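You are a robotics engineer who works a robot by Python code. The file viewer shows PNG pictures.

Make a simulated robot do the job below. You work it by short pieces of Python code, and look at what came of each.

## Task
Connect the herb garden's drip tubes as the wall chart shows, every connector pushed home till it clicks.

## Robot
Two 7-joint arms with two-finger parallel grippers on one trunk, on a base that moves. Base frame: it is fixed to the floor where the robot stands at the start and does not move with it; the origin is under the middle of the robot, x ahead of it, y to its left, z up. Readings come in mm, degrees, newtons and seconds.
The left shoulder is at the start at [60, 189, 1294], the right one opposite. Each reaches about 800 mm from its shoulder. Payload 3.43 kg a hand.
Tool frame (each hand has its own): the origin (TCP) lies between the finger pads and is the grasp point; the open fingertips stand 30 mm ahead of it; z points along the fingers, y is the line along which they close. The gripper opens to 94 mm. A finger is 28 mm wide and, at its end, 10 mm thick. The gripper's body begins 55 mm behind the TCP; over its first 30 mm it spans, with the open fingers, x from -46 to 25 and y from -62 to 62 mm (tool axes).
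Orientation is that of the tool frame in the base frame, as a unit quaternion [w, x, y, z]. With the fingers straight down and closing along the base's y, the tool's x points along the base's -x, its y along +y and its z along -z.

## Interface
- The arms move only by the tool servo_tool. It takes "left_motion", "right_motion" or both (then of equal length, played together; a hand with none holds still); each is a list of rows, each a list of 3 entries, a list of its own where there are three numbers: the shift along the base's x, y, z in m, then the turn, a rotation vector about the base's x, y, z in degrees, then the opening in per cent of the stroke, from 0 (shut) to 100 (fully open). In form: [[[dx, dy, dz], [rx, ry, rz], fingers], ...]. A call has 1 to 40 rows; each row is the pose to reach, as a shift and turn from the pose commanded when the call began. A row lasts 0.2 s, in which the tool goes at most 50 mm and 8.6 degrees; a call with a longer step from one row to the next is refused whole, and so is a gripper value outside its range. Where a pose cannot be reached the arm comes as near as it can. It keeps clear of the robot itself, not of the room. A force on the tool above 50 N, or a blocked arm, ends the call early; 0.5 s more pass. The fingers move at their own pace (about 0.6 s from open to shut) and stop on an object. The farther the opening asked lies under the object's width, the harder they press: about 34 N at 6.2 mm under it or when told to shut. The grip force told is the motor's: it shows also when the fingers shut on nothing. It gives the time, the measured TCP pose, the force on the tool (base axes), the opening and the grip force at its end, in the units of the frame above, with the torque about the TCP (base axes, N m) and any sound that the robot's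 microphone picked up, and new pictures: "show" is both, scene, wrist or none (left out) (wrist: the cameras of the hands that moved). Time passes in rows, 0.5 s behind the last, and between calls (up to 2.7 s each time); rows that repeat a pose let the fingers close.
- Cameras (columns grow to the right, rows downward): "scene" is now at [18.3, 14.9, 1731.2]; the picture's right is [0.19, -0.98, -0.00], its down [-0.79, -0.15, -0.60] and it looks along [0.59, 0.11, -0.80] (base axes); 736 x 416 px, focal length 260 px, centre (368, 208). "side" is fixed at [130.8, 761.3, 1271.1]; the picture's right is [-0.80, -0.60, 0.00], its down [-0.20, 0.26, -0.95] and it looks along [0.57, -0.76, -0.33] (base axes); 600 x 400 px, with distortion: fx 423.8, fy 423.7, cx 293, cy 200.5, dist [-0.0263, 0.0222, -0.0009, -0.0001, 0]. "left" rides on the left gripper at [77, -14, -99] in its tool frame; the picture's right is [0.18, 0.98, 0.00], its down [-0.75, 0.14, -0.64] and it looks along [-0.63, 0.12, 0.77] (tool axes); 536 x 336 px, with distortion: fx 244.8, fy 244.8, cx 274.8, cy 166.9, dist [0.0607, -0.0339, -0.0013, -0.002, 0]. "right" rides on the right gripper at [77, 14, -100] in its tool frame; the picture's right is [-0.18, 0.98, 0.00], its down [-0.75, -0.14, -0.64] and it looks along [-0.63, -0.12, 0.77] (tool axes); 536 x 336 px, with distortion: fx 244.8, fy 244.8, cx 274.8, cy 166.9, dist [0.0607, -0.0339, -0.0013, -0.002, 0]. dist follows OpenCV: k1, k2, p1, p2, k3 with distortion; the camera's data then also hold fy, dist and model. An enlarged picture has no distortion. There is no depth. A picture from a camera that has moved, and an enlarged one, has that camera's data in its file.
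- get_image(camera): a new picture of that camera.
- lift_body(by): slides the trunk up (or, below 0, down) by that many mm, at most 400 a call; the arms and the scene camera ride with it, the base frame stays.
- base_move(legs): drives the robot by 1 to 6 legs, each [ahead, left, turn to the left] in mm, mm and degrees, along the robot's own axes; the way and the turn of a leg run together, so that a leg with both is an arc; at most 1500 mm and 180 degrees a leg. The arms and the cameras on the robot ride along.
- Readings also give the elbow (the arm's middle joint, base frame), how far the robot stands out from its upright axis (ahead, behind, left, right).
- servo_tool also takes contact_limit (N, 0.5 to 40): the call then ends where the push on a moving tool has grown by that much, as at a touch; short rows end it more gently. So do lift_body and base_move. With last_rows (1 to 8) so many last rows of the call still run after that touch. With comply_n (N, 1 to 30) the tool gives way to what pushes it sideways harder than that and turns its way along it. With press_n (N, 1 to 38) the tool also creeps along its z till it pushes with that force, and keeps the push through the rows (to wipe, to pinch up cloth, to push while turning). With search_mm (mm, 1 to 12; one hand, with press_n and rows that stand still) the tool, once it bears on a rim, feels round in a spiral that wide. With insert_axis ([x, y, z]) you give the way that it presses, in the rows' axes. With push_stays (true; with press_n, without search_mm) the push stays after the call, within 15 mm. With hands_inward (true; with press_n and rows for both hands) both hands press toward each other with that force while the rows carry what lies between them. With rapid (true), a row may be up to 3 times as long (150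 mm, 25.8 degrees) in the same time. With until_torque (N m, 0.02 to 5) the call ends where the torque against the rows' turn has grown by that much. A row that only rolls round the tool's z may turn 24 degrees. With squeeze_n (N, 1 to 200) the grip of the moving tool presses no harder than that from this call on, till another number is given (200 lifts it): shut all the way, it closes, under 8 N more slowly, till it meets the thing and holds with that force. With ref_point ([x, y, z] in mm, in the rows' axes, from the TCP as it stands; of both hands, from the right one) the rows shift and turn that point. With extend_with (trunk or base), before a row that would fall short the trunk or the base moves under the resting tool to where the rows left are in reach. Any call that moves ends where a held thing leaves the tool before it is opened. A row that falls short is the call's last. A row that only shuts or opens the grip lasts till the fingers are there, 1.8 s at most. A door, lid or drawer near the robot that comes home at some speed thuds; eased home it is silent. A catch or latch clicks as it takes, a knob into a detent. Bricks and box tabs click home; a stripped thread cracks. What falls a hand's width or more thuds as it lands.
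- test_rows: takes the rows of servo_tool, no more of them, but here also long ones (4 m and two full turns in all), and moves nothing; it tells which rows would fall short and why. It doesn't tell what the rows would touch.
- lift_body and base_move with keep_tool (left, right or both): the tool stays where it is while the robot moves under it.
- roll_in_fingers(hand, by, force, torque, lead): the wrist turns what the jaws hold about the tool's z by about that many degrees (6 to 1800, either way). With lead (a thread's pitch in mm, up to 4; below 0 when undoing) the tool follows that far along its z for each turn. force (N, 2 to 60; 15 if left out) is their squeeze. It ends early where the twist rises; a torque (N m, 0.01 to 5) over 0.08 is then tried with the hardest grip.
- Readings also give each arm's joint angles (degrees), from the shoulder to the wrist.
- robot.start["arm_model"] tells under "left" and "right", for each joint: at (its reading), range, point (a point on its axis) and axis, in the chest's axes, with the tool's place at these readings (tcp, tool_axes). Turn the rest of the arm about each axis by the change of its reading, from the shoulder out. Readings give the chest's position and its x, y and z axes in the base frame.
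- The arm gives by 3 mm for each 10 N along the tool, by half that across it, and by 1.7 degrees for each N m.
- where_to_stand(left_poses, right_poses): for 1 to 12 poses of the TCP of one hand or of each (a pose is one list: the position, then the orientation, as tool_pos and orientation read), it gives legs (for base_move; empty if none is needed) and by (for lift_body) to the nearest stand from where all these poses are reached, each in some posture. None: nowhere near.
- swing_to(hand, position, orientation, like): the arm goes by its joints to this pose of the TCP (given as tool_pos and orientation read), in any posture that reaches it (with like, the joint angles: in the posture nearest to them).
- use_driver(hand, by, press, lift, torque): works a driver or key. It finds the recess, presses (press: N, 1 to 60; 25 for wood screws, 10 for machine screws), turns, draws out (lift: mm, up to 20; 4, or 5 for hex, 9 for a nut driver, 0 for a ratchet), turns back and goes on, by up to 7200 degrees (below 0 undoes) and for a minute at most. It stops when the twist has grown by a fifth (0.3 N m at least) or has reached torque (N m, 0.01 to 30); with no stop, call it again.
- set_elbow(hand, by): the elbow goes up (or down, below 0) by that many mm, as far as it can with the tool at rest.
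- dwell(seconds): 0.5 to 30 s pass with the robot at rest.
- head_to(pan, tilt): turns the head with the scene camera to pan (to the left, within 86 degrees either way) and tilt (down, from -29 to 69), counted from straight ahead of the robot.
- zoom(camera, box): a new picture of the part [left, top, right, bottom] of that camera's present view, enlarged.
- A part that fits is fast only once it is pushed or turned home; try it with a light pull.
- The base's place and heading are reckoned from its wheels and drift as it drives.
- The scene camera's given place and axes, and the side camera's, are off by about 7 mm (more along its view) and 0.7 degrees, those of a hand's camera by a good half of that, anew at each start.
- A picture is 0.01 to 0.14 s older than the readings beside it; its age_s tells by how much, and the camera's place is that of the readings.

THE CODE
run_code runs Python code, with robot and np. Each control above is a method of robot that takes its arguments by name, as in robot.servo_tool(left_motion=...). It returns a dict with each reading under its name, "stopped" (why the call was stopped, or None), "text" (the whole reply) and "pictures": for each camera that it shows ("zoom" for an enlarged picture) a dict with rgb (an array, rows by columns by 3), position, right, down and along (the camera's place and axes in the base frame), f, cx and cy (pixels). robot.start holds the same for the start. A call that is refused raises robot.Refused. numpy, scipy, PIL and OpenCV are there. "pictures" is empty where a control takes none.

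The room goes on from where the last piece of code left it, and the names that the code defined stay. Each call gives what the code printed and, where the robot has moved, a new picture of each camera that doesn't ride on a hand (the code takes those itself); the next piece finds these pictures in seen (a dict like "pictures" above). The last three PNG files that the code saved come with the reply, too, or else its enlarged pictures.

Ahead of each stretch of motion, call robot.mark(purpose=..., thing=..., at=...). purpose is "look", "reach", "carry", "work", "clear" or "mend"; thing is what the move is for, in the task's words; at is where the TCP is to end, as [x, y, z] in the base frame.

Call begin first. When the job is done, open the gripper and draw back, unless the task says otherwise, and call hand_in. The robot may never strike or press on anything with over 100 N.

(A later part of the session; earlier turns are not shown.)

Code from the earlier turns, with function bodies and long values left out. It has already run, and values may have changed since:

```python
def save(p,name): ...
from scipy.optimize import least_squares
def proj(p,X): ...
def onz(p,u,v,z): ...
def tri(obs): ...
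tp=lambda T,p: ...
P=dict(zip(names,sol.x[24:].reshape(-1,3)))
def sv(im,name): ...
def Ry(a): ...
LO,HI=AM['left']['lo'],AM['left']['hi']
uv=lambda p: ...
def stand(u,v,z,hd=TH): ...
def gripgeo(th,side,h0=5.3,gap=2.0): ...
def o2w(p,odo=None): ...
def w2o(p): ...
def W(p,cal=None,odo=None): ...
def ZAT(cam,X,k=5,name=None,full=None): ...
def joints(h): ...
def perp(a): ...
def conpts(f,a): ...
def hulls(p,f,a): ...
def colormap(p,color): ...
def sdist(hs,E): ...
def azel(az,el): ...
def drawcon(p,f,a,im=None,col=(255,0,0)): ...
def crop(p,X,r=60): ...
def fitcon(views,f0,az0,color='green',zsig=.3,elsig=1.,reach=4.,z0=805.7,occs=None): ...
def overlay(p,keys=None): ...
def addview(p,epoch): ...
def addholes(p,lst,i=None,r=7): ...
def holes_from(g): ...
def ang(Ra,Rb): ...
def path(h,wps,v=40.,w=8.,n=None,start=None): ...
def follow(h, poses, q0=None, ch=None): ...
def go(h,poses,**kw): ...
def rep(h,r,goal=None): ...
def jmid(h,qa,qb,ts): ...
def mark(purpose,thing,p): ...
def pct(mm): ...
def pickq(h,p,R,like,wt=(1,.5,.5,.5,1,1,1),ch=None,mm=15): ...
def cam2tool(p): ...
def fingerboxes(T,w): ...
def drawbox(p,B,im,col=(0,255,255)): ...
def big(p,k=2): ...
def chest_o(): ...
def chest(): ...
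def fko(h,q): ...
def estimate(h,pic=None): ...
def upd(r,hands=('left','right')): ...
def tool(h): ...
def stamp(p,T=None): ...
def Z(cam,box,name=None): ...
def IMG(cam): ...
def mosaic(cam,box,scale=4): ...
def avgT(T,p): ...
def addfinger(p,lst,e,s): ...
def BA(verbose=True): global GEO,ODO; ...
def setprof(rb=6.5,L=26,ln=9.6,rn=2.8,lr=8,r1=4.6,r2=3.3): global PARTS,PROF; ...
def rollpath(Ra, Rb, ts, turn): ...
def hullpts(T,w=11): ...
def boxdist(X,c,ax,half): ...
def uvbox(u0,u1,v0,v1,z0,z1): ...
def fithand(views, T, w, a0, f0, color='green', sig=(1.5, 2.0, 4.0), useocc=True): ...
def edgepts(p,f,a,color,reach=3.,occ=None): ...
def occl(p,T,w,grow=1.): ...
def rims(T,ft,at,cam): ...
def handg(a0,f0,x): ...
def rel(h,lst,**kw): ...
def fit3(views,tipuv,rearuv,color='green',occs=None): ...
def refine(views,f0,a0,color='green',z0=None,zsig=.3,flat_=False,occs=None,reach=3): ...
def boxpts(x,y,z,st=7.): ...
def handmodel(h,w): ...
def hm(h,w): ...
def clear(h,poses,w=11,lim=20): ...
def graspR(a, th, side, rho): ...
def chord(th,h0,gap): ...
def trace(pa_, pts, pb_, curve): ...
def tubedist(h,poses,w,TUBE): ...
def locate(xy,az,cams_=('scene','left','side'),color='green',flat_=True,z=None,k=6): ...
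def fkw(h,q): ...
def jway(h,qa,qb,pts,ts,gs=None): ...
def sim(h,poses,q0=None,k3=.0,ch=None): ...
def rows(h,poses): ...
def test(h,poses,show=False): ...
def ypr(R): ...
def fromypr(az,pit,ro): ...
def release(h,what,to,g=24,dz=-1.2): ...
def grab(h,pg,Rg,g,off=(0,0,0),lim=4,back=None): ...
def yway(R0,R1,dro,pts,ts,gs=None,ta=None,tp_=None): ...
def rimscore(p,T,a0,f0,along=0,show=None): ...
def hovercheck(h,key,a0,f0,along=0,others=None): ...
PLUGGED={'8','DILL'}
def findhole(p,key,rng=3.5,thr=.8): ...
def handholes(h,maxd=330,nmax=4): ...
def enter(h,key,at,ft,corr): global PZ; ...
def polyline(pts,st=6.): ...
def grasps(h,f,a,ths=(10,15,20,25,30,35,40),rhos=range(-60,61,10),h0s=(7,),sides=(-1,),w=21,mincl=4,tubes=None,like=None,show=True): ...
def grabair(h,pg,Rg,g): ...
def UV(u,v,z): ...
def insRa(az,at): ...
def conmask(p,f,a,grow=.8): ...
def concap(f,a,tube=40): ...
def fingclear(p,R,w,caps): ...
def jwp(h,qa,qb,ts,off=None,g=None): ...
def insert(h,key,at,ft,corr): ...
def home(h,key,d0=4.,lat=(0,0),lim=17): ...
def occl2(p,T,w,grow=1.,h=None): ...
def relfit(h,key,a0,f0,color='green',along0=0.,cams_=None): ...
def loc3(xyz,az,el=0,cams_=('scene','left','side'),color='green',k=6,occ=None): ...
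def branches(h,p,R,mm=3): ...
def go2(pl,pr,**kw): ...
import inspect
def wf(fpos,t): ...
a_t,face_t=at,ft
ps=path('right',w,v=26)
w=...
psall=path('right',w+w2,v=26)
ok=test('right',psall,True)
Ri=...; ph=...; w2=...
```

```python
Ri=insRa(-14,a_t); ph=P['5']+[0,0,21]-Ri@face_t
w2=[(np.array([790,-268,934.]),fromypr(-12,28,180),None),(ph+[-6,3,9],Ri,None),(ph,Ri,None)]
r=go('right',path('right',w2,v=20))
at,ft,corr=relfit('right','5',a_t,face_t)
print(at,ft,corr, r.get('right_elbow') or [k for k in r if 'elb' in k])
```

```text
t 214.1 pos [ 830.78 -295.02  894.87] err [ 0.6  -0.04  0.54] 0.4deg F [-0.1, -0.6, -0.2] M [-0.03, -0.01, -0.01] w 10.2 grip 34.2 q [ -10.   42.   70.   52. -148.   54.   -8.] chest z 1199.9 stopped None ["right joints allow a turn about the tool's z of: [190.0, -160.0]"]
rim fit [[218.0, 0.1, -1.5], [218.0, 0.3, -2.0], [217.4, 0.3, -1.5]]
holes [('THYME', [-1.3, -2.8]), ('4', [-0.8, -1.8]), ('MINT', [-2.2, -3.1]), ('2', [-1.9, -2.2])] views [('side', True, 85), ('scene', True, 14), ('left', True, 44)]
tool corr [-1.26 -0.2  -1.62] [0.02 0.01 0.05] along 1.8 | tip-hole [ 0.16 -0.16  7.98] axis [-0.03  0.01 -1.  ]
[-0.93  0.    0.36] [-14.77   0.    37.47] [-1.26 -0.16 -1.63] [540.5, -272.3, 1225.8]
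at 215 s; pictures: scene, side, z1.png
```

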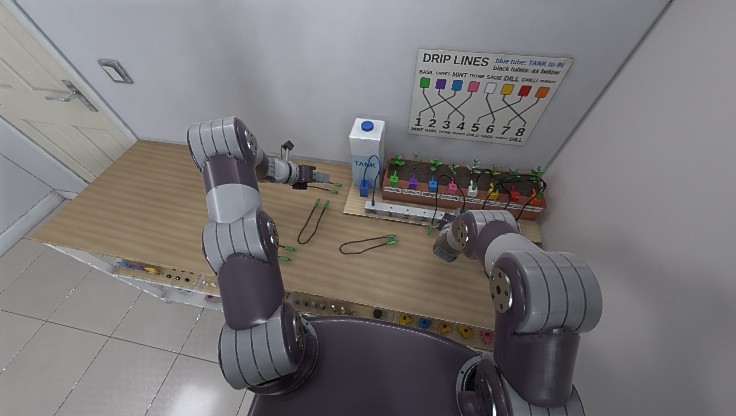

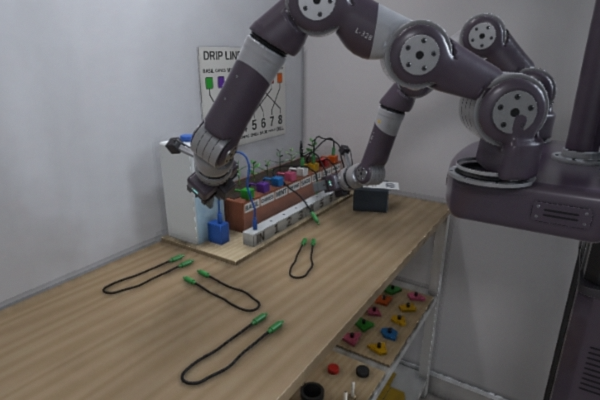

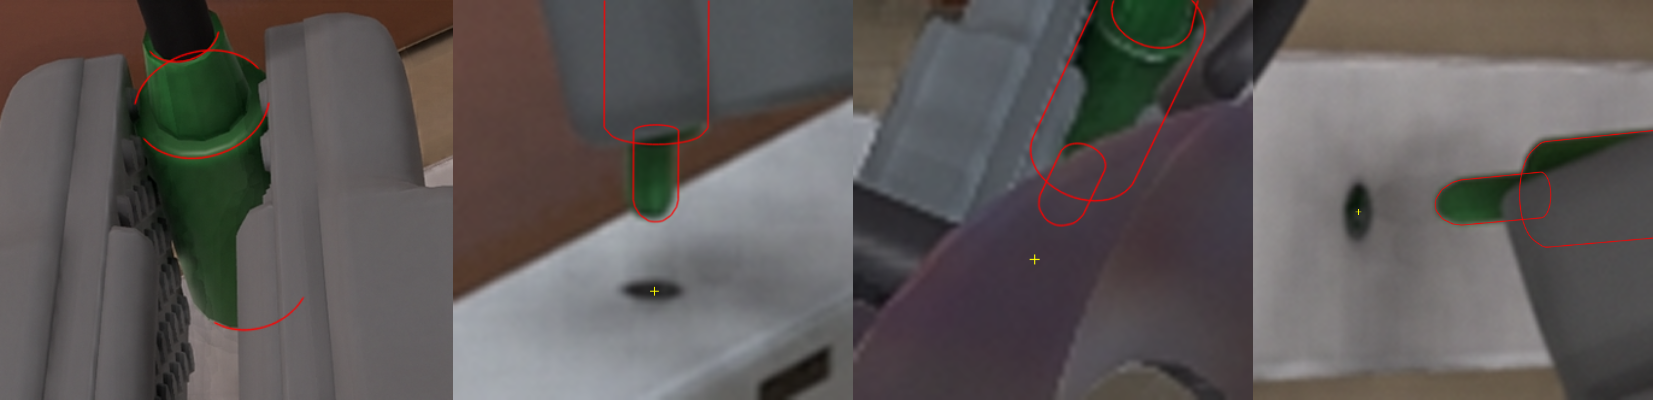

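```python
mark('work','black tube into port 5',tool('right')[0]-[0,0,19])
ok=insert('right','5',at,ft,corr)
print(ok,PLUGGED)
```

```text
t 216.8 pos [ 829.44 -293.95  883.43] err [-0.19  0.44  1.3 ] 0.6deg F [-0.2, -1.5, 2.9] M [-0.07, -0.07, -0.05] w 10.2 grip 34.0 q [ -10.   43.   81.   37. -146.   53.  -12.] chest z 1196.3 stopped None ["right joints allow a turn about the tool's z of: [190.0, -160.0]"]
depth 2.7
t 219.0 pos [ 830.31 -294.41  873.49]  F [-3.4, -2.2, 15.1] M [-0.17, -0.34, -0.07] w 10.2 grip 33.7 q [ -10.   47.   83.   30. -145.   52.  -13.] chest z 1199.6 stopped None ["right joints allow a turn about the tool's z of: [190.0, -160.0]", 'heard: snap']
depth 12.6
t 219.9 pos [ 830.26 -294.58  874.04]  F [-3.4, 0.6, -2.8] M [0.03, 0.1, 0.0] w 10.2 grip 34.0 q [ -10.   45.   84.   31. -145.   51.  -13.] chest z 1201.0 stopped None ["right joints allow a turn about the tool's z of: [190.0, -160.0]"]
pull: moved 0.6 mean F [-2.42, 0.08, -2.2]
True {'PARSLEY', 'DILL', 'SAGE', '5', '6', '7', 'TANK', '8', 'IN'}
at 220 s; pictures: scene, side, z1.png
```

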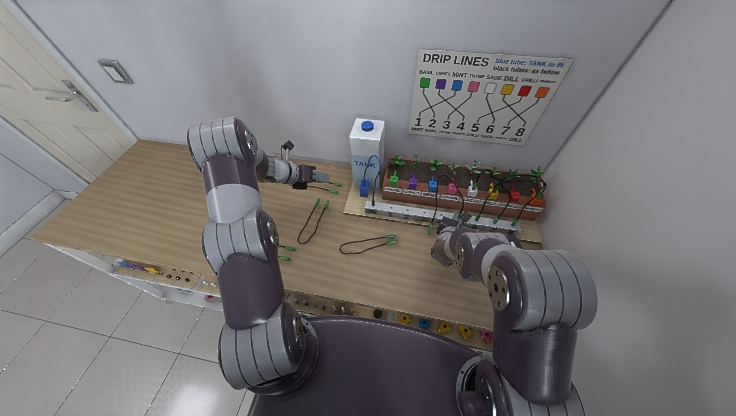

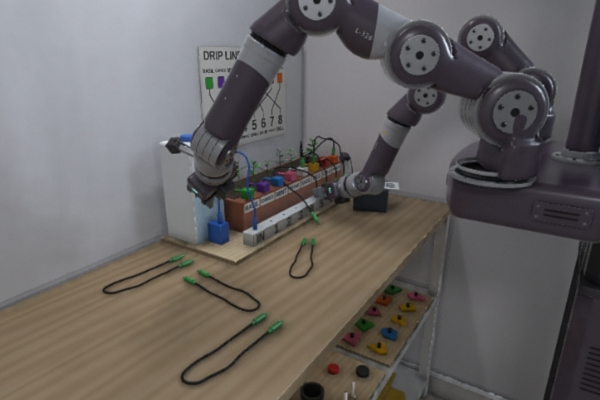

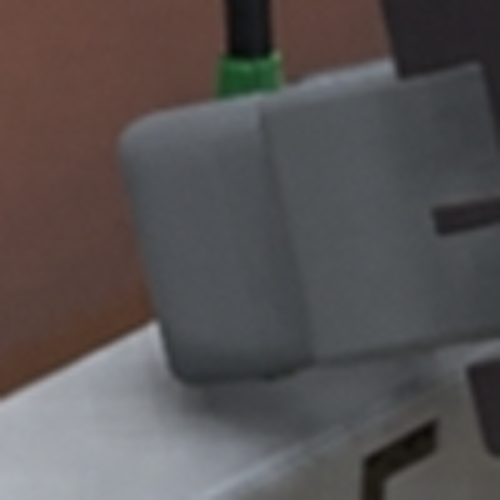

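```python
z1=Z('scene',[410,155,560,240]); z2=Z('side',[270,128,360,228]); 
z3=ZAT('left',UV(860,-430,950),4)
```

```text
at 220 s; pictures: 967_zoom.png, 968_zoom.png, 970_zoom.png
```

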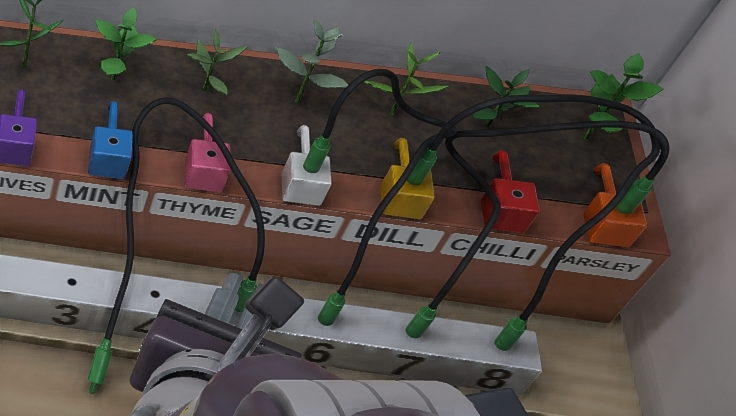

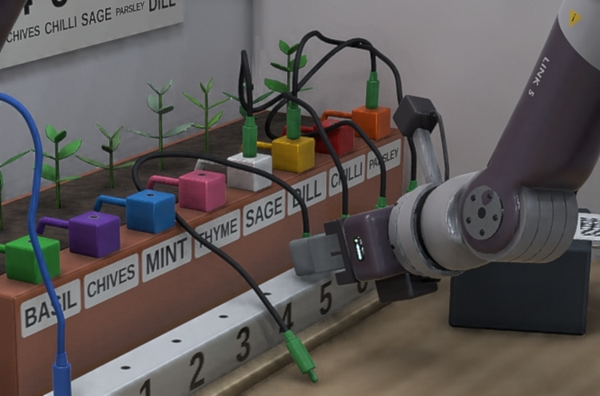

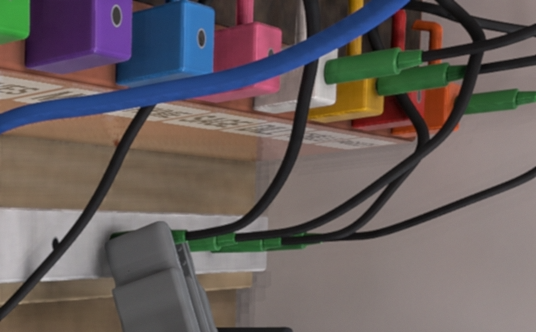

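```python
zs=W(z1); zd=W(z2)
def d2poly(pts,poly):
    A=poly[:-1][None]; B=poly[1:][None]; X=pts[:,None]
    t=np.clip(((X-A)*(B-A)).sum(-1)/np.maximum(((B-A)**2).sum(-1),1e-9),0,1)
    return np.linalg.norm(X-(A+t[...,None]*(B-A)),axis=-1).min(1)
def prj(v,X): return np.array([proj(v,x) for x in X])[:,:2]
def fitarch(views,polys,p0,p1,init,n=22):
    init=polyline([p0]+list(init)+[p1],2.0); idx=np.linspace(0,len(init)-1,n).round().astype(int); X0=init[idx]
    polys=[np.array(p,float) for p in polys]
    def resid(x):
        X=np.vstack([p0,x.reshape(-1,3),p1]); out=[]
        for v,pl in zip(views,polys):
            U_=prj(v,X); out+= [d2poly(U_,pl)*0.3, d2poly(pl,U_)*0.5]
        D=np.diff(X,axis=0); L_=np.linalg.norm(D,axis=1)
        out+=[(L_-L_.mean())*0.5, np.diff(D,axis=0).ravel()*0.12]
        return np.concatenate(out)
    s=least_squares(resid,X0[1:-1].ravel(),max_nfev=40)
    X=np.vstack([p0,s.x.reshape(-1,3),p1]); print('len',np.linalg.norm(np.diff(X,axis=0),axis=1).sum().round(0),'cost',s.cost.round(0))
    return X
top=lambda k:P[k]+[0,0,34]
ARCH={}
ARCH['7']=fitarch([zs,zd],[[(432,305),(470,255),(497,212),(480,180),(455,150),(452,135),(480,128),(550,127),(620,126),(655,135),(662,160),(648,180)],[(382,195),(382,160),(370,135),(350,122),(325,124),(290,135),(272,135),(268,120),(290,95),(315,65),(345,45),(368,45),(374,70)]],top('7'),top('PARSLEY'),[UV(845,-492,930),UV(880,-503,955),UV(940,-503,945),UV(965,-510,960),UV(940,-550,1000),UV(912,-600,1005)])
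ARCH['8']=fitarch([zs,zd],[[(524,318),(550,265),(585,225),(620,195),(650,155),(640,120),(600,103),(530,98),(480,108),(445,130),(432,150)],[(413,180),(408,140),(400,90),(390,62),(360,42),(330,40),(315,35),(300,45),(294,80),(293,105)]],top('8'),top('DILL'),[UV(835,-550,950),UV(845,-560,1010),UV(870,-545,1050),UV(900,-490,1045),UV(907,-470,1000)])
ARCH['6']=fitarch([zs,zd],[[(340,293),(360,245),(385,200),(415,165),(440,130),(415,118),(398,95),(385,73),(355,85),(335,110),(325,138)],[(345,215),(342,180),(330,145),(310,110),(290,95),(265,105),(248,110),(243,80),(245,52),(248,80),(250,118)]],top('6'),top('SAGE'),[UV(845,-430,930),UV(880,-445,980),UV(920,-465,985),UV(950,-455,975),UV(945,-430,1020),UV(915,-400,1000)])
for k,X in ARCH.items(): print(k); print(np.array([uv(x) for x in X]).round(0).T)
```

```text
len 381.0 cost 34.0
len 339.0 cost 11.0
len 323.0 cost 11.0
7
[[ 832.  832.  838.  850.  866.  883.  903.  921.  939.  956.  966.  971.  969.  959.  946.  935.  925.  922.  920.  915.  907.  907.]
 [-489. -492. -496. -503. -512. -519. -517. -514. -507. -501. -514. -531. -546. -549. -545. -543. -551. -567. -584. -601. -610. -610.]
 [ 881.  900.  917.  929.  934.  934.  930.  924.  918.  922.  926.  923.  930.  943.  956.  968.  980.  987.  990.  991.  978.  961.]]
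8
[[ 832.  834.  836.  840.  845.  852.  861.  871.  885.  898.  913.  928.  935.  934.  929.  924.  921.  918.  915.  910.  908.  907.]
 [-551. -551. -549. -549. -552. -558. -567. -578. -587. -596. -597. -593. -580. -564. -550. -535. -519. -504. -489. -477. -470. -468.]
 [ 881.  898.  914.  930.  946.  960.  970.  978.  982.  986.  989.  991.  992.  997. 1001. 1004. 1006. 1005. 1000.  990.  977.  961.]]
6
[[ 832.  833.  836.  843.  851.  863.  874.  886.  899.  912.  926.  938.  945.  945.  941.  936.  931.  922.  914.  908.  907.  907.]
 [-427. -426. -426. -428. -431. -436. -444. -453. -461. -469. -475. -471. -458. -449. -440. -432. -424. -413. -402. -396. -395. -397.]
 [ 881.  897.  912.  926.  939.  948.  956.  961.  963.  964.  960.  952.  955.  967.  979.  991. 1003. 1009. 1004.  991.  976.  961.]]
at 220 s; pictures: none, as the robot has not moved
```

```python
tip=tri([(zs,93,393),(zd,316,381)]); rear=tri([(zs,107,338),(zd,286,331)]); print(tip,rear)
d=tip[0]-rear[0]; d/=np.linalg.norm(d)
f,a=loc3((tip[0]+rear[0])/2,np.degrees(np.arctan2(d[1],d[0])),np.degrees(np.arcsin(d[2])),('scene','side','right'))[:2]
TUB=np.vstack([polyline(X,4) for X in ARCH.values()])
for th_ in (25,30,35,40):
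  a_,f_=gripgeo(th_,-1,7.5,2)
  for az in (-15,-22,-28,-35):
    Ri=insRa(az,a_); pi_=P['CHILLI']-Ri@f_
    print(th_,az,[round(tubedist('right',[(pi_,Ri,None),(pi_+[0,0,21],Ri,None)],12,polyline(ARCH[k],4)),0) for k in '678'],clear('right',[(pi_,Ri,None)],12,15),branches('right',pi_,Ri))
```

```text
(array([ 784.83, -210.41,  799.74]), [0.2, 0.2]) (array([ 813.76, -211.43,  833.03]), [0.1, 0.1])
face [ 790.9  -209.76  807.43] axis [-0.66  0.05 -0.75] az 175.6 el -48.4 shifts [[0.0, -0.3], [0.2, 0.2], [0.0, 0.0]] n [120, 120, 0] err 0.06
25 -15 [np.float64(29.0), np.float64(7.0), np.float64(11.0)] {'tip/blocks': 1.8} []
25 -22 [np.float64(17.0), np.float64(6.0), np.float64(17.0)] {'tip/blocks': 1.8, 'body/blocks': 14.4} [[12, 43, 67, 31, 29, -28, 160], [12, 50, 44, 56, -157, 36, -12]]
25 -28 [np.float64(7.0), np.float64(6.0), np.float64(22.0)] {'tip/blocks': 1.8, 'body/blocks': 13.0} [[9, 50, 48, 50, 37, -36, 159], [9, 50, 48, 50, -143, 36, -21]]
25 -35 [np.float64(5.0), np.float64(8.0), np.float64(19.0)] {'tip/blocks': 1.8, 'body/blocks': 12.6} [[6, 52, 48, 45, 54, -38, 149], [6, 52, 48, 45, -126, 38, -31]]
30 -15 [np.float64(30.0), np.float64(9.0), np.float64(12.0)] {'tip/blocks': 1.8} [[15, 40, 80, 13, 17, -12, 165]]
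30 -22 [np.float64(19.0), np.float64(8.0), np.float64(17.0)] {'tip/blocks': 1.8} [[12, 45, 53, 46, 29, -26, 161], [12, 48, 44, 55, -154, 29, -16]]
30 -28 [np.float64(10.0), np.float64(9.0), np.float64(20.0)] {'tip/blocks': 1.8} [[9, 47, 49, 48, 44, -29, 152], [9, 47, 49, 48, -136, 29, -28]]
30 -35 [np.float64(6.0), np.float64(10.0), np.float64(18.0)] {'tip/blocks': 1.8} [[7, 49, 49, 43, 62, -32, 140], [7, 49, 49, 43, -118, 32, -40]]
35 -15 [np.float64(33.0), np.float64(11.0), np.float64(13.0)] {'tip/blocks': 1.8} [[15, 39, 74, 19, 26, -8, 157], [15, 39, 74, 19, -154, 8, -23]]
35 -22 [np.float64(22.0), np.float64(10.0), np.float64(18.0)] {'tip/blocks': 1.8} [[12, 47, 44, 54, 33, -21, 157], [12, 47, 44, 54, -147, 21, -23]]
35 -28 [np.float64(14.0), np.float64(11.0), np.float64(19.0)] {'tip/blocks': 1.8} [[10, 46, 48, 47, 54, -23, 142], [10, 46, 48, 47, -126, 23, -38]]
35 -35 [np.float64(12.0), np.float64(11.0), np.float64(16.0)] {'tip/blocks': 1.8} [[7, 48, 49, 41, 73, -27, 129], [7, 48, 49, 41, -107, 27, -51]]
40 -15 [np.float64(35.0), np.float64(13.0), np.float64(13.0)] {'tip/blocks': 1.8} [[15, 42, 53, 43, 21, -8, 162], [15, 41, 60, 34, -148, 6, -29]]
40 -22 [np.float64(25.0), np.float64(12.0), np.float64(18.0)] {'tip/blocks': 1.8} [[13, 47, 42, 53, 46, -15, 144], [13, 47, 42, 53, -134, 15, -36]]
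40 -28 [np.float64(19.0), np.float64(13.0), np.float64(18.0)] {'tip/blocks': 1.8} [[10, 46, 47, 45, 71, -18, 124], [10, 46, 47, 45, -109, 18, -56]]
40 -35 [np.float64(17.0), np.float64(13.0), np.float64(15.0)] {'tip/blocks': 1.8} [[8, 48, 48, 39, 89, -23, 113], [8, 48, 48, 39, -91, 23, -67]]
at 220 s; pictures: fit.png
```

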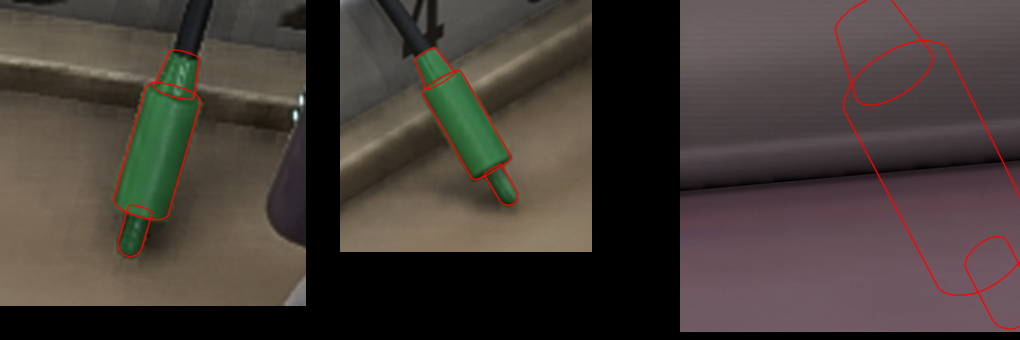

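```python
th=30
a_t,face_t=gripgeo(th,-1,7.5,2); print(a_t,face_t, joints('right'))
for rho in range(-30,31,10):
    Rg=graspR(a,th,-1,rho); pg=f-Rg@face_t
    print(rho,ypr(Rg).round(0),pg.round(0),clear('right',[(pg,Rg,None)],19,15),branches('right',pg,Rg))
```

```text
[-0.87  0.    0.5 ] [-12.48   0.    36.63] [  -9.8   44.6   83.5   30.8 -145.3   50.9  -13. ]
-30 [  58.   61. -137.] [ 793. -223.  844.] {'tip/board': 8.0, 'tip/table': 6.5} [[1, 51, 46, 56, -110, -25, -76], [1, 51, 46, 56, 70, 25, 104]]
-20 [  43.   66. -146.] [ 792. -219.  845.] {'tip/board': 10.3, 'tip/table': 8.9} [[-4, 47, 48, 57, -117, -15, -60], [-4, 47, 48, 57, 63, 15, 120]]
-10 [  22.   70. -160.] [ 791. -214.  846.] {'tip/board': 13.2, 'tip/table': 11.2} [[-8, 52, 35, 69, -144, -5, -25], [-8, 52, 35, 69, 36, 5, 155]]
0 [ -4.  72. 180.] [ 791. -210.  846.] {'tip/board': 14.0, 'tip/table': 13.5} [[-13, 47, 48, 54, 152, -14, 47], [-13, 47, 48, 54, -28, 14, -133]]
10 [-31.  70. 160.] [ 792. -205.  846.] {'tip/board': 11.3, 'tip/table': 11.2} [[-17, 51, 46, 50, 141, -25, 66], [-17, 51, 46, 50, -39, 25, -114]]
20 [-51.  66. 146.] [ 793. -201.  845.] {'tip/manifold': 14.3, 'tip/board': 8.6, 'tip/table': 8.9} [[-20, 55, 48, 38, 142, -39, 72], [-20, 55, 48, 38, -38, 39, -108]]
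30 [-67.  61. 137.] [ 795. -197.  844.] {'tip/manifold': 12.8, 'tip/board': 6.4, 'tip/table': 6.5, 'body/manifold': 12.4} [[-23, 64, 43, 28, 143, -54, 76], [-23, 66, 36, 37, -39, 51, -102]]
at 220 s; pictures: none, as the robot has not moved
```

```python
G=19; rho=-20
Rg=graspR(a,th,-1,rho); pg=f-Rg@face_t; pre=pg-Rg[:,2]*28
p0,Rc=tool('right'); p1=p0-Rc[:,2]*24
qa=pickq('right',p1,Rc,joints('right')); qb=pickq('right',pre,Rg,np.array([-4,45,55,52,-117,-15,-60.])); print(qa,qb)
wj=jwp('right',qa,qb,[0.25,0.5,0.75])
w=[(p1,Rc,pct(G))]+[(p1+(pre-p1)*t+np.array([-14,0,14])*np.sin(np.pi*t),x[1],pct(G)) for t,x in zip([0.25,0.5,0.75],wj)]+[(pre,Rg,pct(G))]
ps=path('right',w,v=22)
ok=test('right',ps,True); print(clear('right',ps,G), min(fingclear(x[0],x[1],G,concap(f,a)) for x in ps))
```

```text
[ -11.67   38.04   92.05   28.91 -143.22   51.28  -13.68] [  -2.62   40.84   50.02   62.14 -117.22  -15.37  -61.01]
11 rows; min margin 1 min |j6| 4 err 0.0 end [  -3.   38.   58.   54. -126.  -17.  -52.]
[ -11.   42.   84.   35. -145.   52.  -12.]
[ -13.   33.   81.   48. -141.   46.  -16.]
[ -13.   30.   71.   61. -135.   32.  -25.]
[ -10.   31.   61.   67. -133.   15.  -33.]
[  -6.   32.   62.   59. -133.   -5.  -40.]
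[  -3.   38.   58.   54. -126.  -17.  -52.]
every row is in reach
Traceback (most recent call last):
  File "code160", line 8, in <module>
    ok=test('right',ps,True); print(clear('right',ps,G), min(fingclear(x[0],x[1],G,concap(f,a)) for x in ps))
                                                         ~~~^^^^^^^^^^^^^^^^^^^^^^^^^^^^^^^^^^^^^^^^^^^^^^^^
  File "code160", line 8, in <genexpr>
    ok=test('right',ps,True); print(clear('right',ps,G), min(fingclear(x[0],x[1],G,concap(f,a)) for x in ps))
                                                             ~~~~~~~~~^^^^^^^^^^^^^^^^^^^^^^^^^
  File "code85", line 15, in fingclear
    for C,r in caps:
        ^^^
ValueError: too many values to unpack (expected 2)
at 220 s; pictures: scene, side
```

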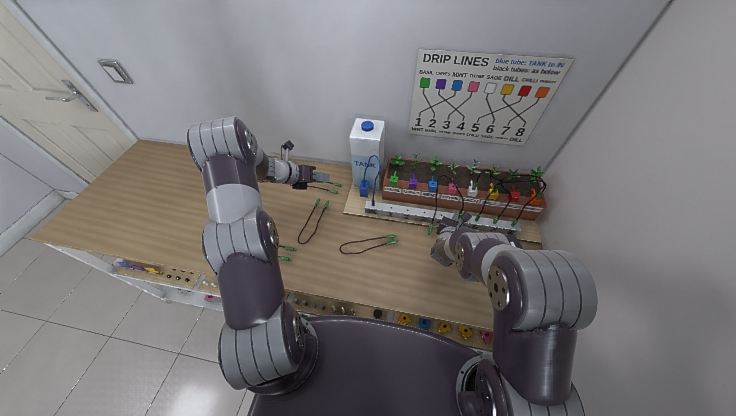

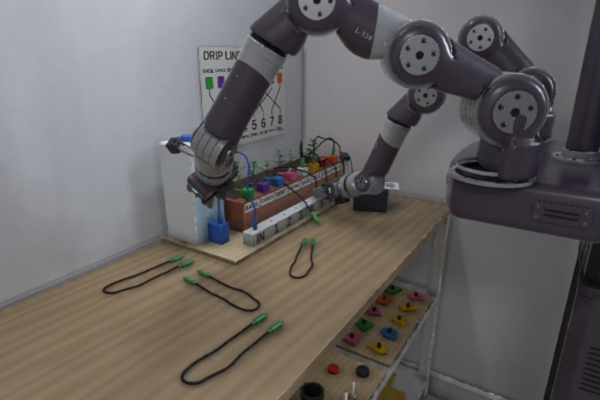

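```python
cl=[round(float(fingclear(x[0],x[1],G,[concap(f,a)])),1) for x in ps]; print(clear('right',ps,G),cl)
if min(cl)>3:
    release('right','black tube',p1,g=G)
    ps=path('right',w,v=22)
    mark('reach','free end of the tube from port 5',pg)
    r=go('right',ps)
    f2,a2=loc3(f-13*a,175.6,-48.4,('right','side','scene'))[:2]
    print(f2-f,a2)
```

```text
{'tip/manifold': 7.0} [59.2, 58.1, 53.7, 49.1, 44.5, 39.4, 33.4, 27.6, 23.5, 19.1, 17.6]
t 220.8 pos [ 830.89 -294.1   875.68]  F [-0.2, 0.5, -0.2] M [0.03, 0.02, -0.03] w 19.0 grip 0.0 q [ -10.   45.   83.   31. -145.   51.  -13.] chest z 1201.2 stopped None ["right joints allow a turn about the tool's z of: [190.0, -160.0]"]
t 223.4 pos [ 782.47 -225.42  869.93] err [-0.81  0.81 -0.78] 0.2deg F [0.6, 0.2, -0.4] M [0.02, 0.01, 0.0] w 19.0 grip 0.1 q [  -3.   37.   60.   54. -124.  -16.  -53.] chest z 1200.7 stopped None ["right joints allow a turn about the tool's z of: [270.0, -150.0]"]
face [ 789.88 -207.79  807.58] axis [-0.67  0.06 -0.74] az 174.5 el -47.6 shifts [[0.2, 0.1], [-0.0, 0.9], [-0.8, -1.0]] n [106, 120, 113] err 0.10
[-1.02  1.97  0.15] [-0.67  0.06 -0.74]
at 223 s; pictures: scene, side, fit.png
```

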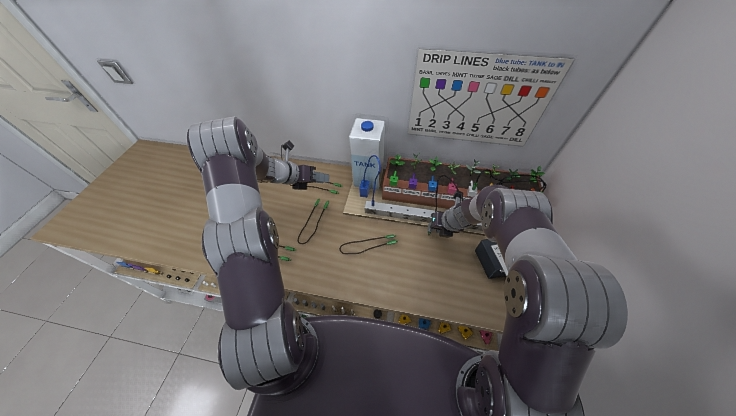

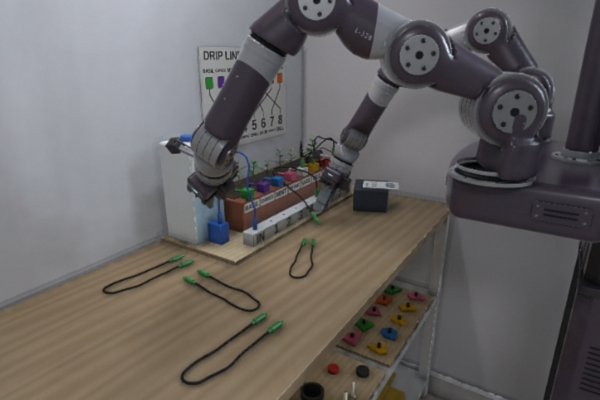

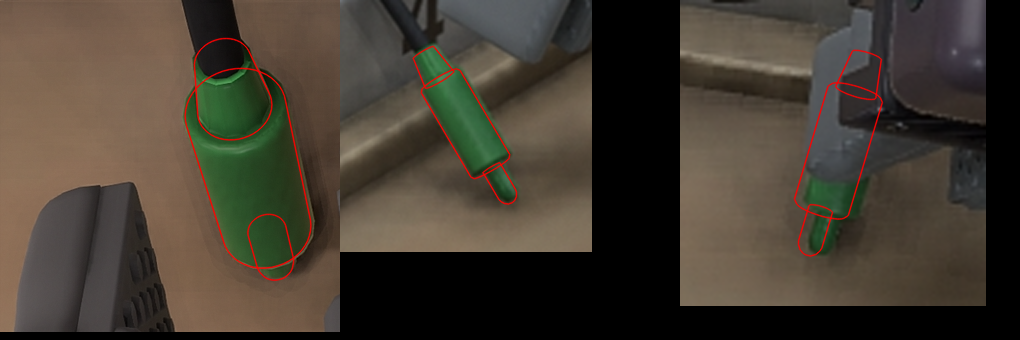

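```python
f,a=f2,a2
Rg=graspR(a,th,-1,rho); pg=f-Rg@face_t
grabair('right',pg,Rg,G)
T=tool('right')
at,ft,im=rimscore(W(ZAT('right',tp(T,face_t-12*a_t),6)),T,a_t,face_t,0)
print(at,ft,a_t,face_t); sv(im,'z1.png')
```

```text
t 225.5 pos [ 792.06 -217.49  845.52] err [ 1.04 -0.83  0.29] 0.3deg F [0.2, -0.4, 0.2] M [-0.02, 0.01, -0.02] w 10.1 grip 33.8 q [  -4.   45.   54.   52. -127.  -16.  -49.] chest z 1200.7 stopped None ["right joints allow a turn about the tool's z of: [260.0, -150.0]"]
rim fit [[195.7, -0.3, 0.5], [193.1, 0.1, -1.0], [186.2, -0.3, 1.0]]
[-0.87  0.    0.5 ] [-12.56   0.    36.49] [-0.87  0.    0.5 ] [-12.48   0.    36.63]
at 226 s; pictures: scene, side, z1.png
```

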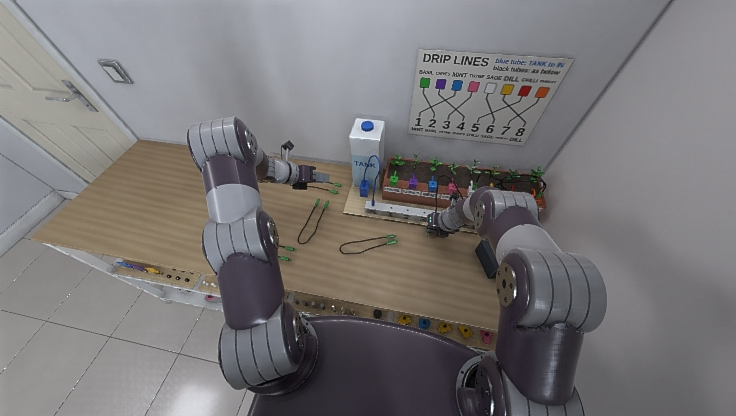

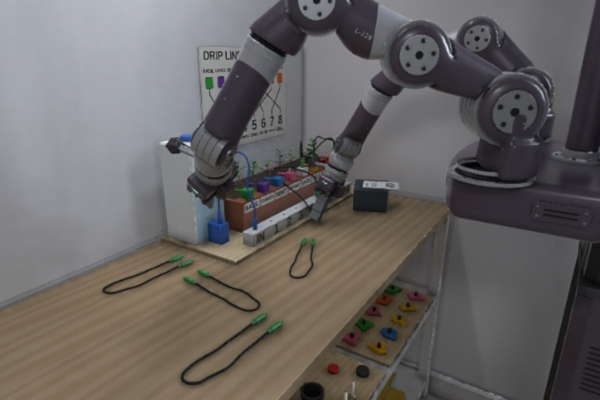

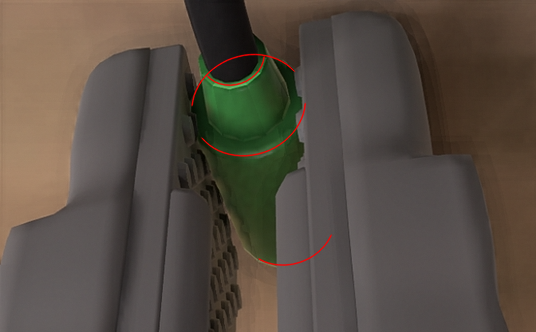

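```python
a_t,face_t=at,ft
p0,Rc=tool('right'); Ri=insRa(-25,a_t); ph=P['CHILLI']+[0,0,21]-Ri@face_t
fc=tp((p0,Rc),face_t)
pm=UV(800,-400,1010)-Ri@face_t
qa=joints('right'); qb=pickq('right',pm,Ri,np.array([-5,25,55,80,-135,40,-20.])); print(qb)
wj=jwp('right',qa,qb,[0.08,0.4,0.75,1.0])
fps=[fc+[0,0,25],UV(780,-285,915),UV(782,-335,985),UV(800,-400,1010)]
w=[(np.array(fp)-x[1]@face_t,x[1],None) for fp,x in zip(fps,wj)]
w+=[(UV(835,-470,1005)-Ri@face_t,Ri,None),(UV(868,-515,985)-Ri@face_t,Ri,None)]
w2=[(UV(897,-533,960)-Ri@face_t,Ri,None),(ph,Ri,None)]
ps=path('right',w+w2,v=24)
test('right',ps,True); print(clear('right',ps),[round(float(tubedist('right',[x],12,TUB))) for x in ps])
print([round(float(np.linalg.norm(TUB-tp(x[:2],face_t+9*a_t),axis=1).min())) for x in ps])
```

```text
[  -9.09    7.75   68.44   75.31 -123.77   40.48  -27.18]
20 rows; min margin 15 min |j6| 2 err 0.0 end [  11.   44.   46.   55. -144.   28.  -23.]
[  -5.   43.   52.   56. -124.  -13.  -51.]
[  -8.   32.   55.   65. -114.   -3.  -54.]
[ -11.   22.   58.   71. -108.    8.  -53.]
[ -13.   11.   65.   73. -110.   19.  -46.]
[ -13.    6.   68.   76. -115.   31.  -37.]
[  -9.    8.   68.   76. -123.   40.  -28.]
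[  -2.   12.   64.   75. -132.   38.  -24.]
[   4.   19.   59.   71. -139.   34.  -23.]
[   9.   29.   54.   64. -144.   31.  -22.]
[  10.   41.   48.   56. -144.   29.  -23.]
every row is in reach
{} [87, 98, 115, 131, 136, 139, 143, 147, 147, 140, 129, 116, 102, 89, 79, 68, 56, 36, 22, 21]
[187, 179, 170, 162, 155, 147, 137, 127, 117, 103, 88, 77, 68, 62, 61, 53, 41, 28, 24, 24]
at 226 s; pictures: scene, side
```

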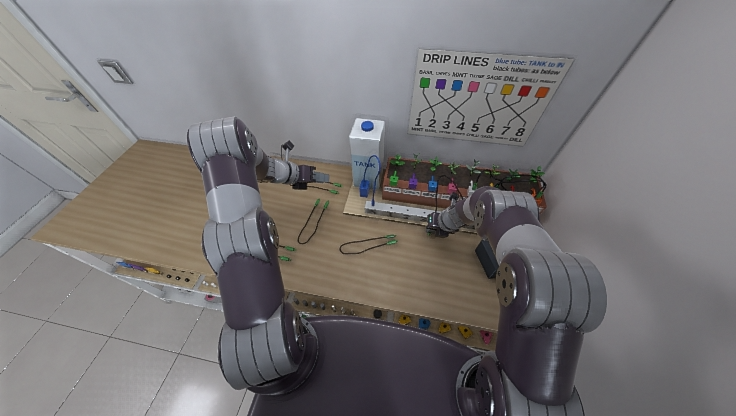

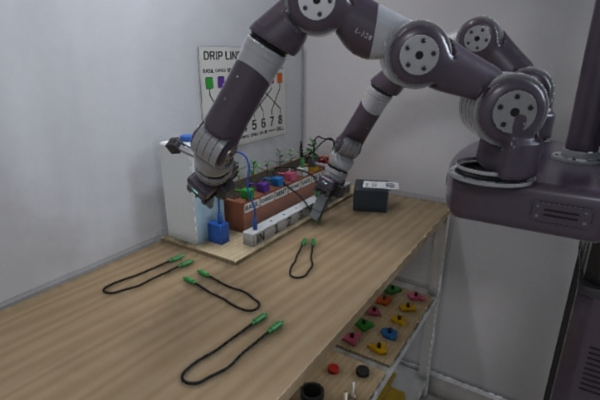

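```python
mark('carry','free end of the tube from port 5 to CHILLI',ph)
r=go('right',path('right',w[:5],v=24))
z1=Z('scene',[410,140,560,235]); z2=Z('side',[270,110,370,220]); z3=ZAT('left',UV(860,-430,1000),3)
```

```text
t 228.9 pos [ 843.64 -394.54 1034.21] err [-1.19  0.78  0.2 ] 0.3deg F [-0.6, 0.2, 0.5] M [-0.03, -0.01, 0.02] w 10.1 grip 34.1 q [   2.   13.   68.   67. -136.   34.  -25.] chest z 1203.9 stopped None ["right joints allow a turn about the tool's z of: [210.0, -160.0]"]
at 230 s; pictures: scene, side, 1002_zoom.png, 1003_zoom.png, 1005_zoom.png
```

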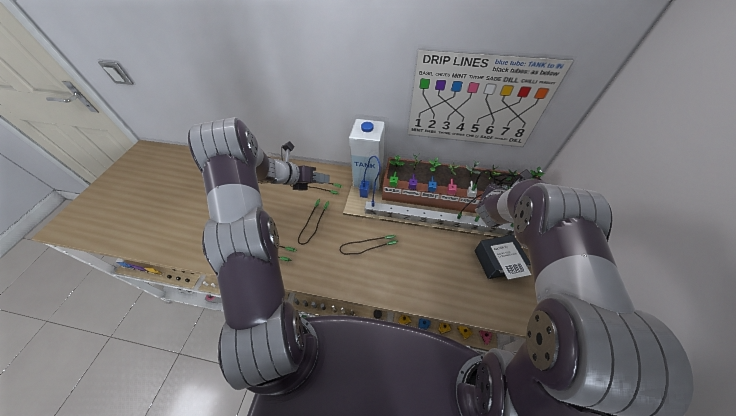

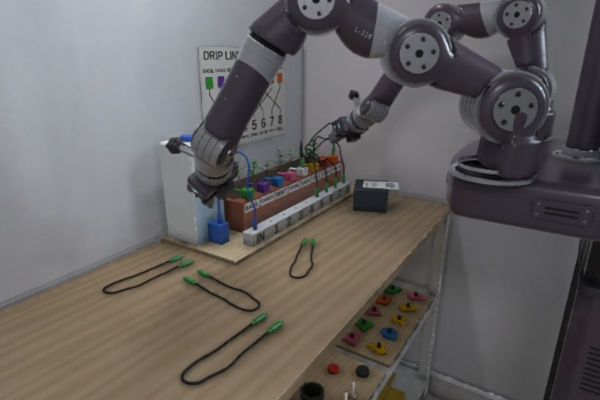

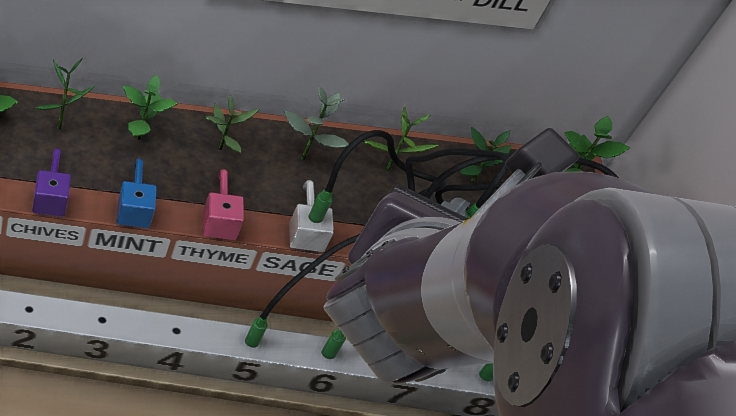

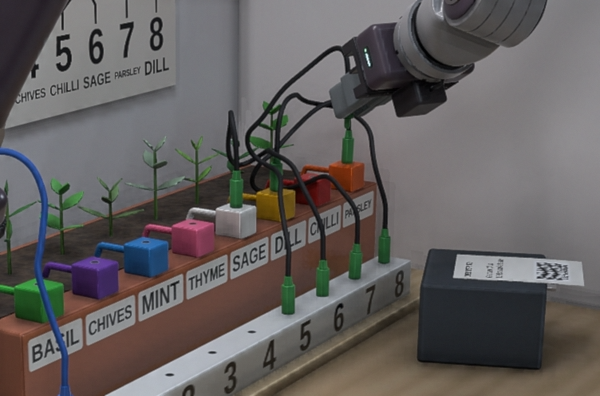

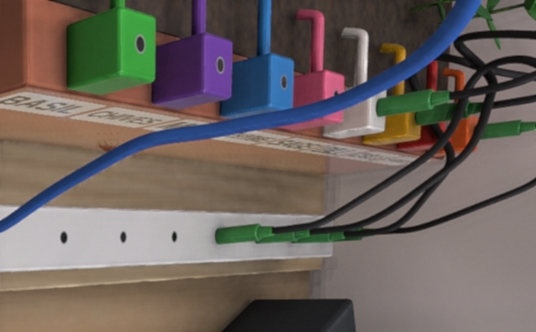

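```python
m=mosaic('right',[100,0,500,220],2.5); save(m,'m.png'); z2=Z('side',[298,118,348,172]); save(z2,'s.png')
```

```text
at 230 s; pictures: m.png, s.png
```

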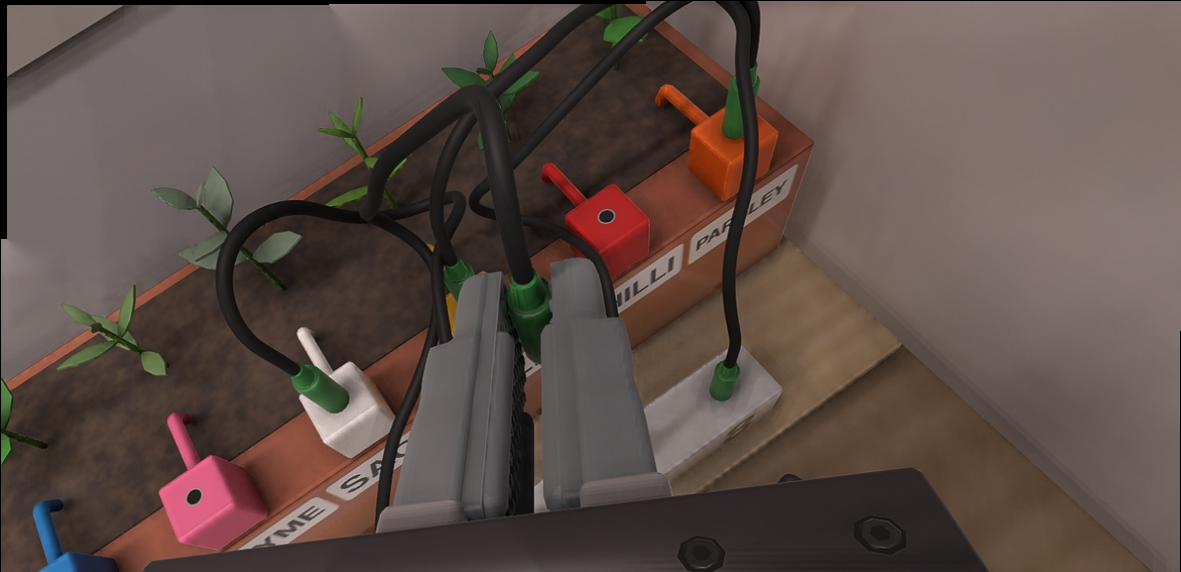

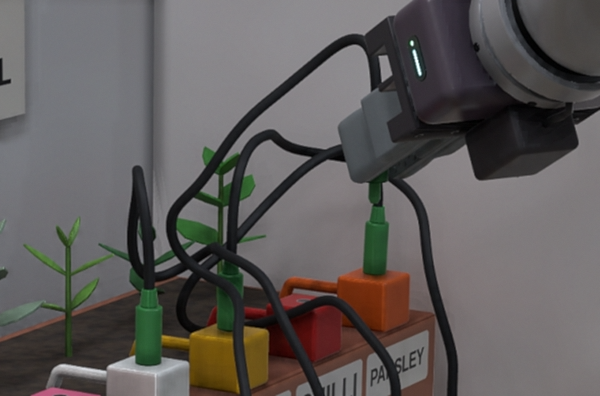

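```python
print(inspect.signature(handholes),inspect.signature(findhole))
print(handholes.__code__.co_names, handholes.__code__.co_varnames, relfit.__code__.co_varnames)
def holeoff(cam,key,k=6):
    v=W(ZAT(cam,P[key],k)); u=np.array(proj(v,P[key])[:2])
    g=v['rgb'].astype(float).max(2); import cv2
    x0,y0=u.round().astype(int); r=40
    sub=g[max(0,y0-r):y0+r,max(0,x0-r):x0+r]; thr=sub.min()+0.35*(np.median(sub)-sub.min())
    n,lab,st,ce=cv2.connectedComponentsWithStats((sub<thr).astype(np.uint8))
    c=ce[1:]+[max(0,x0-r),max(0,y0-r)]; sc=np.linalg.norm(c-u,axis=1)+1000*(st[1:,4]<30); c=c[sc.argmin()]
    return (onz(v,c[0],c[1],P[key][2])-P[key])[:2].round(2), st[1:][sc.argmin(),4]
for k in ('CHILLI','THYME'): print(k,holeoff('right',k))
```

```text
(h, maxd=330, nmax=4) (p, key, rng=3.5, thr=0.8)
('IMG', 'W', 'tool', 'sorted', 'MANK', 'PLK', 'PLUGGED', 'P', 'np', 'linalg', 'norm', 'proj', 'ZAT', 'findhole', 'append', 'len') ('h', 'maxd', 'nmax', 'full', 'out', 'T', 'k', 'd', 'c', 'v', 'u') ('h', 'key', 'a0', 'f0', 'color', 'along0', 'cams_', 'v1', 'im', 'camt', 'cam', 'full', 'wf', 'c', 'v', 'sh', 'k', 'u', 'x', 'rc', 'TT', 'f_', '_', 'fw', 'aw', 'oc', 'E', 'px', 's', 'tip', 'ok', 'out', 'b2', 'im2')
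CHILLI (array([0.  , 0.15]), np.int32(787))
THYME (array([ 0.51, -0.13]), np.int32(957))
at 230 s; pictures: 1015_zoom.png, 1017_zoom.png
```

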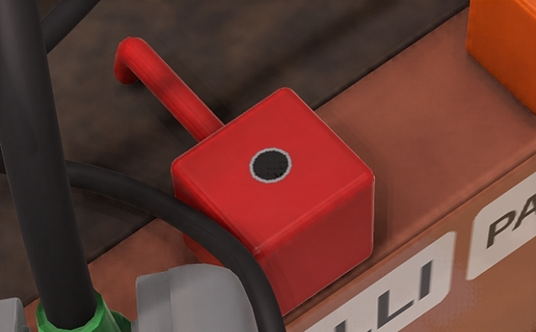

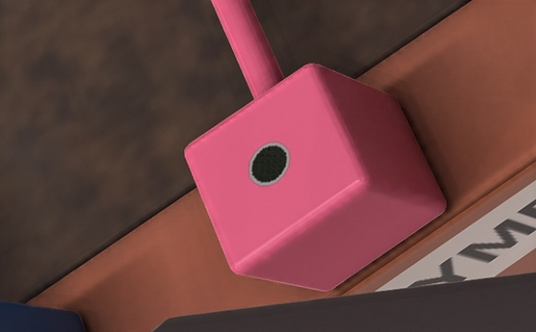

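```python
r=go('right',path('right',w[5:]+w2,v=16))
try:
    at,ft,corr=relfit('right','CHILLI',a_t,face_t)
    print(at,ft,corr)
except Exception as e: print('relfit',e)
z2=Z('side',[298,118,348,172]); save(z2,'s.png')
```

```text
t 231.8 pos [ 922.21 -458.94  976.02] err [ 0.43 -0.51 -0.78] 0.1deg F [0.4, 0.7, 0.5] M [-0.01, 0.04, -0.02] w 10.1 grip 34.0 q [  11.   41.   56.   45. -141.   26.  -27.] chest z 1203.9 stopped None ["right joints allow a turn about the tool's z of: [240.0, -150.0]"]
rim fit [[200.2, -0.0, -2.0], [197.9, 0.1, -1.0], [196.8, 0.1, -1.5]]
holes [] views [('side', True, 51), ('scene', False, 0), ('left', True, 96)]
tool corr [ 1.09 -2.08 -1.52] [-0.01 -0.01 -0.  ] along 0.6 | tip-hole [ 1.21 -2.43  7.89] axis [-0.02  0.01 -1.  ]
[-0.88  0.    0.47] [-13.15   0.    36.71] [ 1.1  -2.09 -1.52]
at 232 s; pictures: scene, side, z1.png, s.png
```

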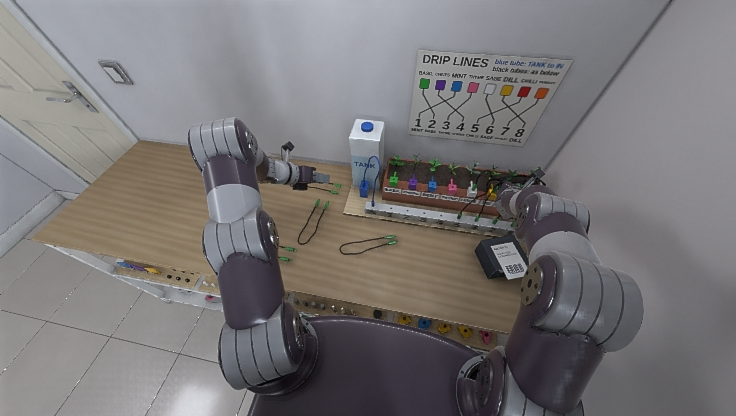

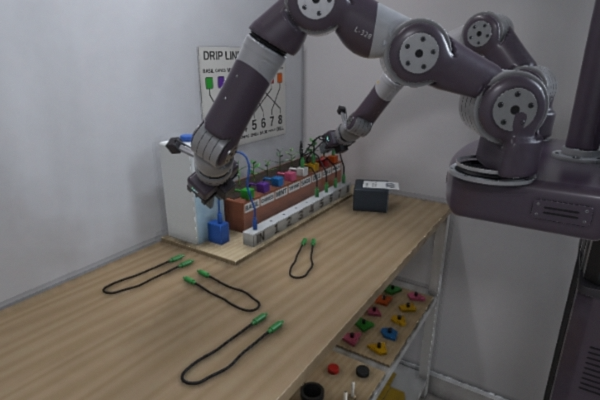

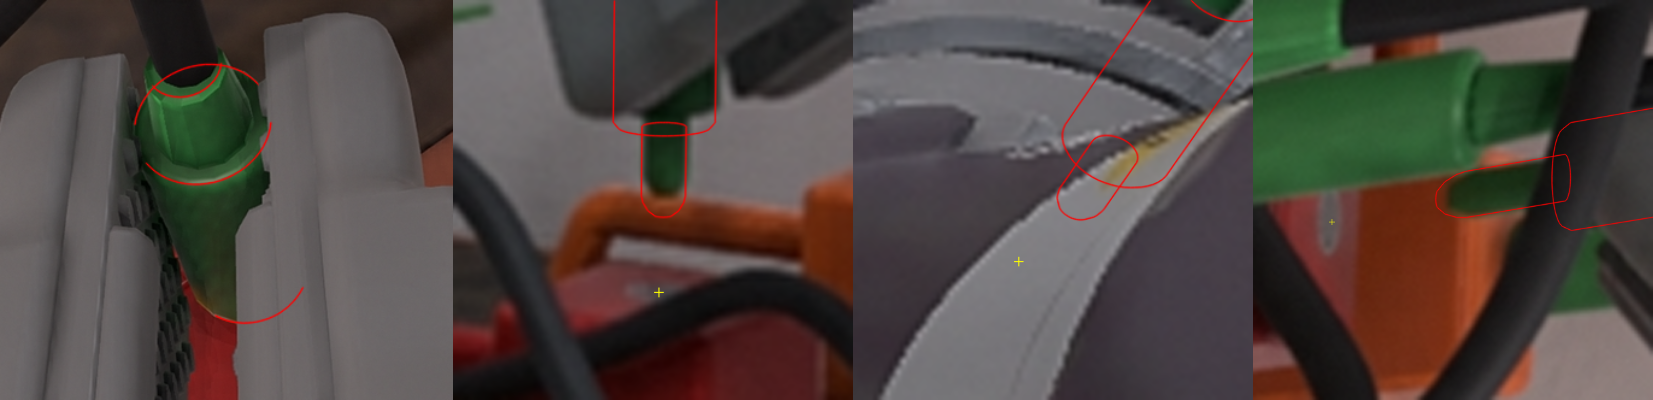

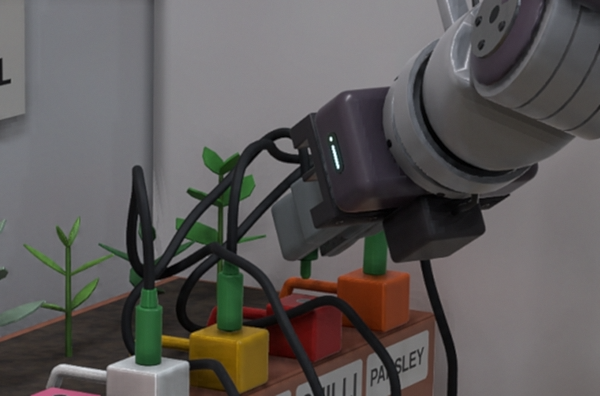

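```python
corr=np.array([0.3,-0.6,-1.0])
mark('work','black tube into CHILLI',tool('right')[0]-[0,0,20])
ok=insert('right','CHILLI',at,ft,corr)
print(ok,PLUGGED)
```

```text
t 233.3 pos [ 920.61 -457.33  963.89] err [-0.24  0.2   0.96] 0.4deg F [1.2, 0.8, 2.1] M [0.05, -0.06, 0.04] w 10.1 grip 34.0 q [  11.   43.   58.   42. -144.   29.  -24.] chest z 1203.9 stopped None ["right joints allow a turn about the tool's z of: [230.0, -150.0]"]
depth 3.0
t 235.5 pos [ 920.95 -457.47  954.53]  F [-2.5, 1.5, 10.7] M [-0.01, -0.14, -0.01] w 10.1 grip 34.4 q [  10.   46.   57.   41. -144.   30.  -24.] chest z 1203.0 stopped None ["right joints allow a turn about the tool's z of: [220.0, -150.0]", 'heard: snap']
depth 12.4
t 236.6 pos [ 921.08 -456.96  955.84]  F [-0.6, 0.5, -2.0] M [0.02, 0.07, -0.02] w 10.1 grip 34.1 q [  10.   44.   57.   42. -143.   29.  -24.] chest z 1203.1 stopped None ["right joints allow a turn about the tool's z of: [220.0, -150.0]"]
pull: moved 1.3 mean F [0.42, 0.03, -1.26]
True {'PARSLEY', 'DILL', 'SAGE', '5', '6', '7', 'TANK', 'CHILLI', '8', 'IN'}
at 237 s; pictures: scene, side, z1.png
```

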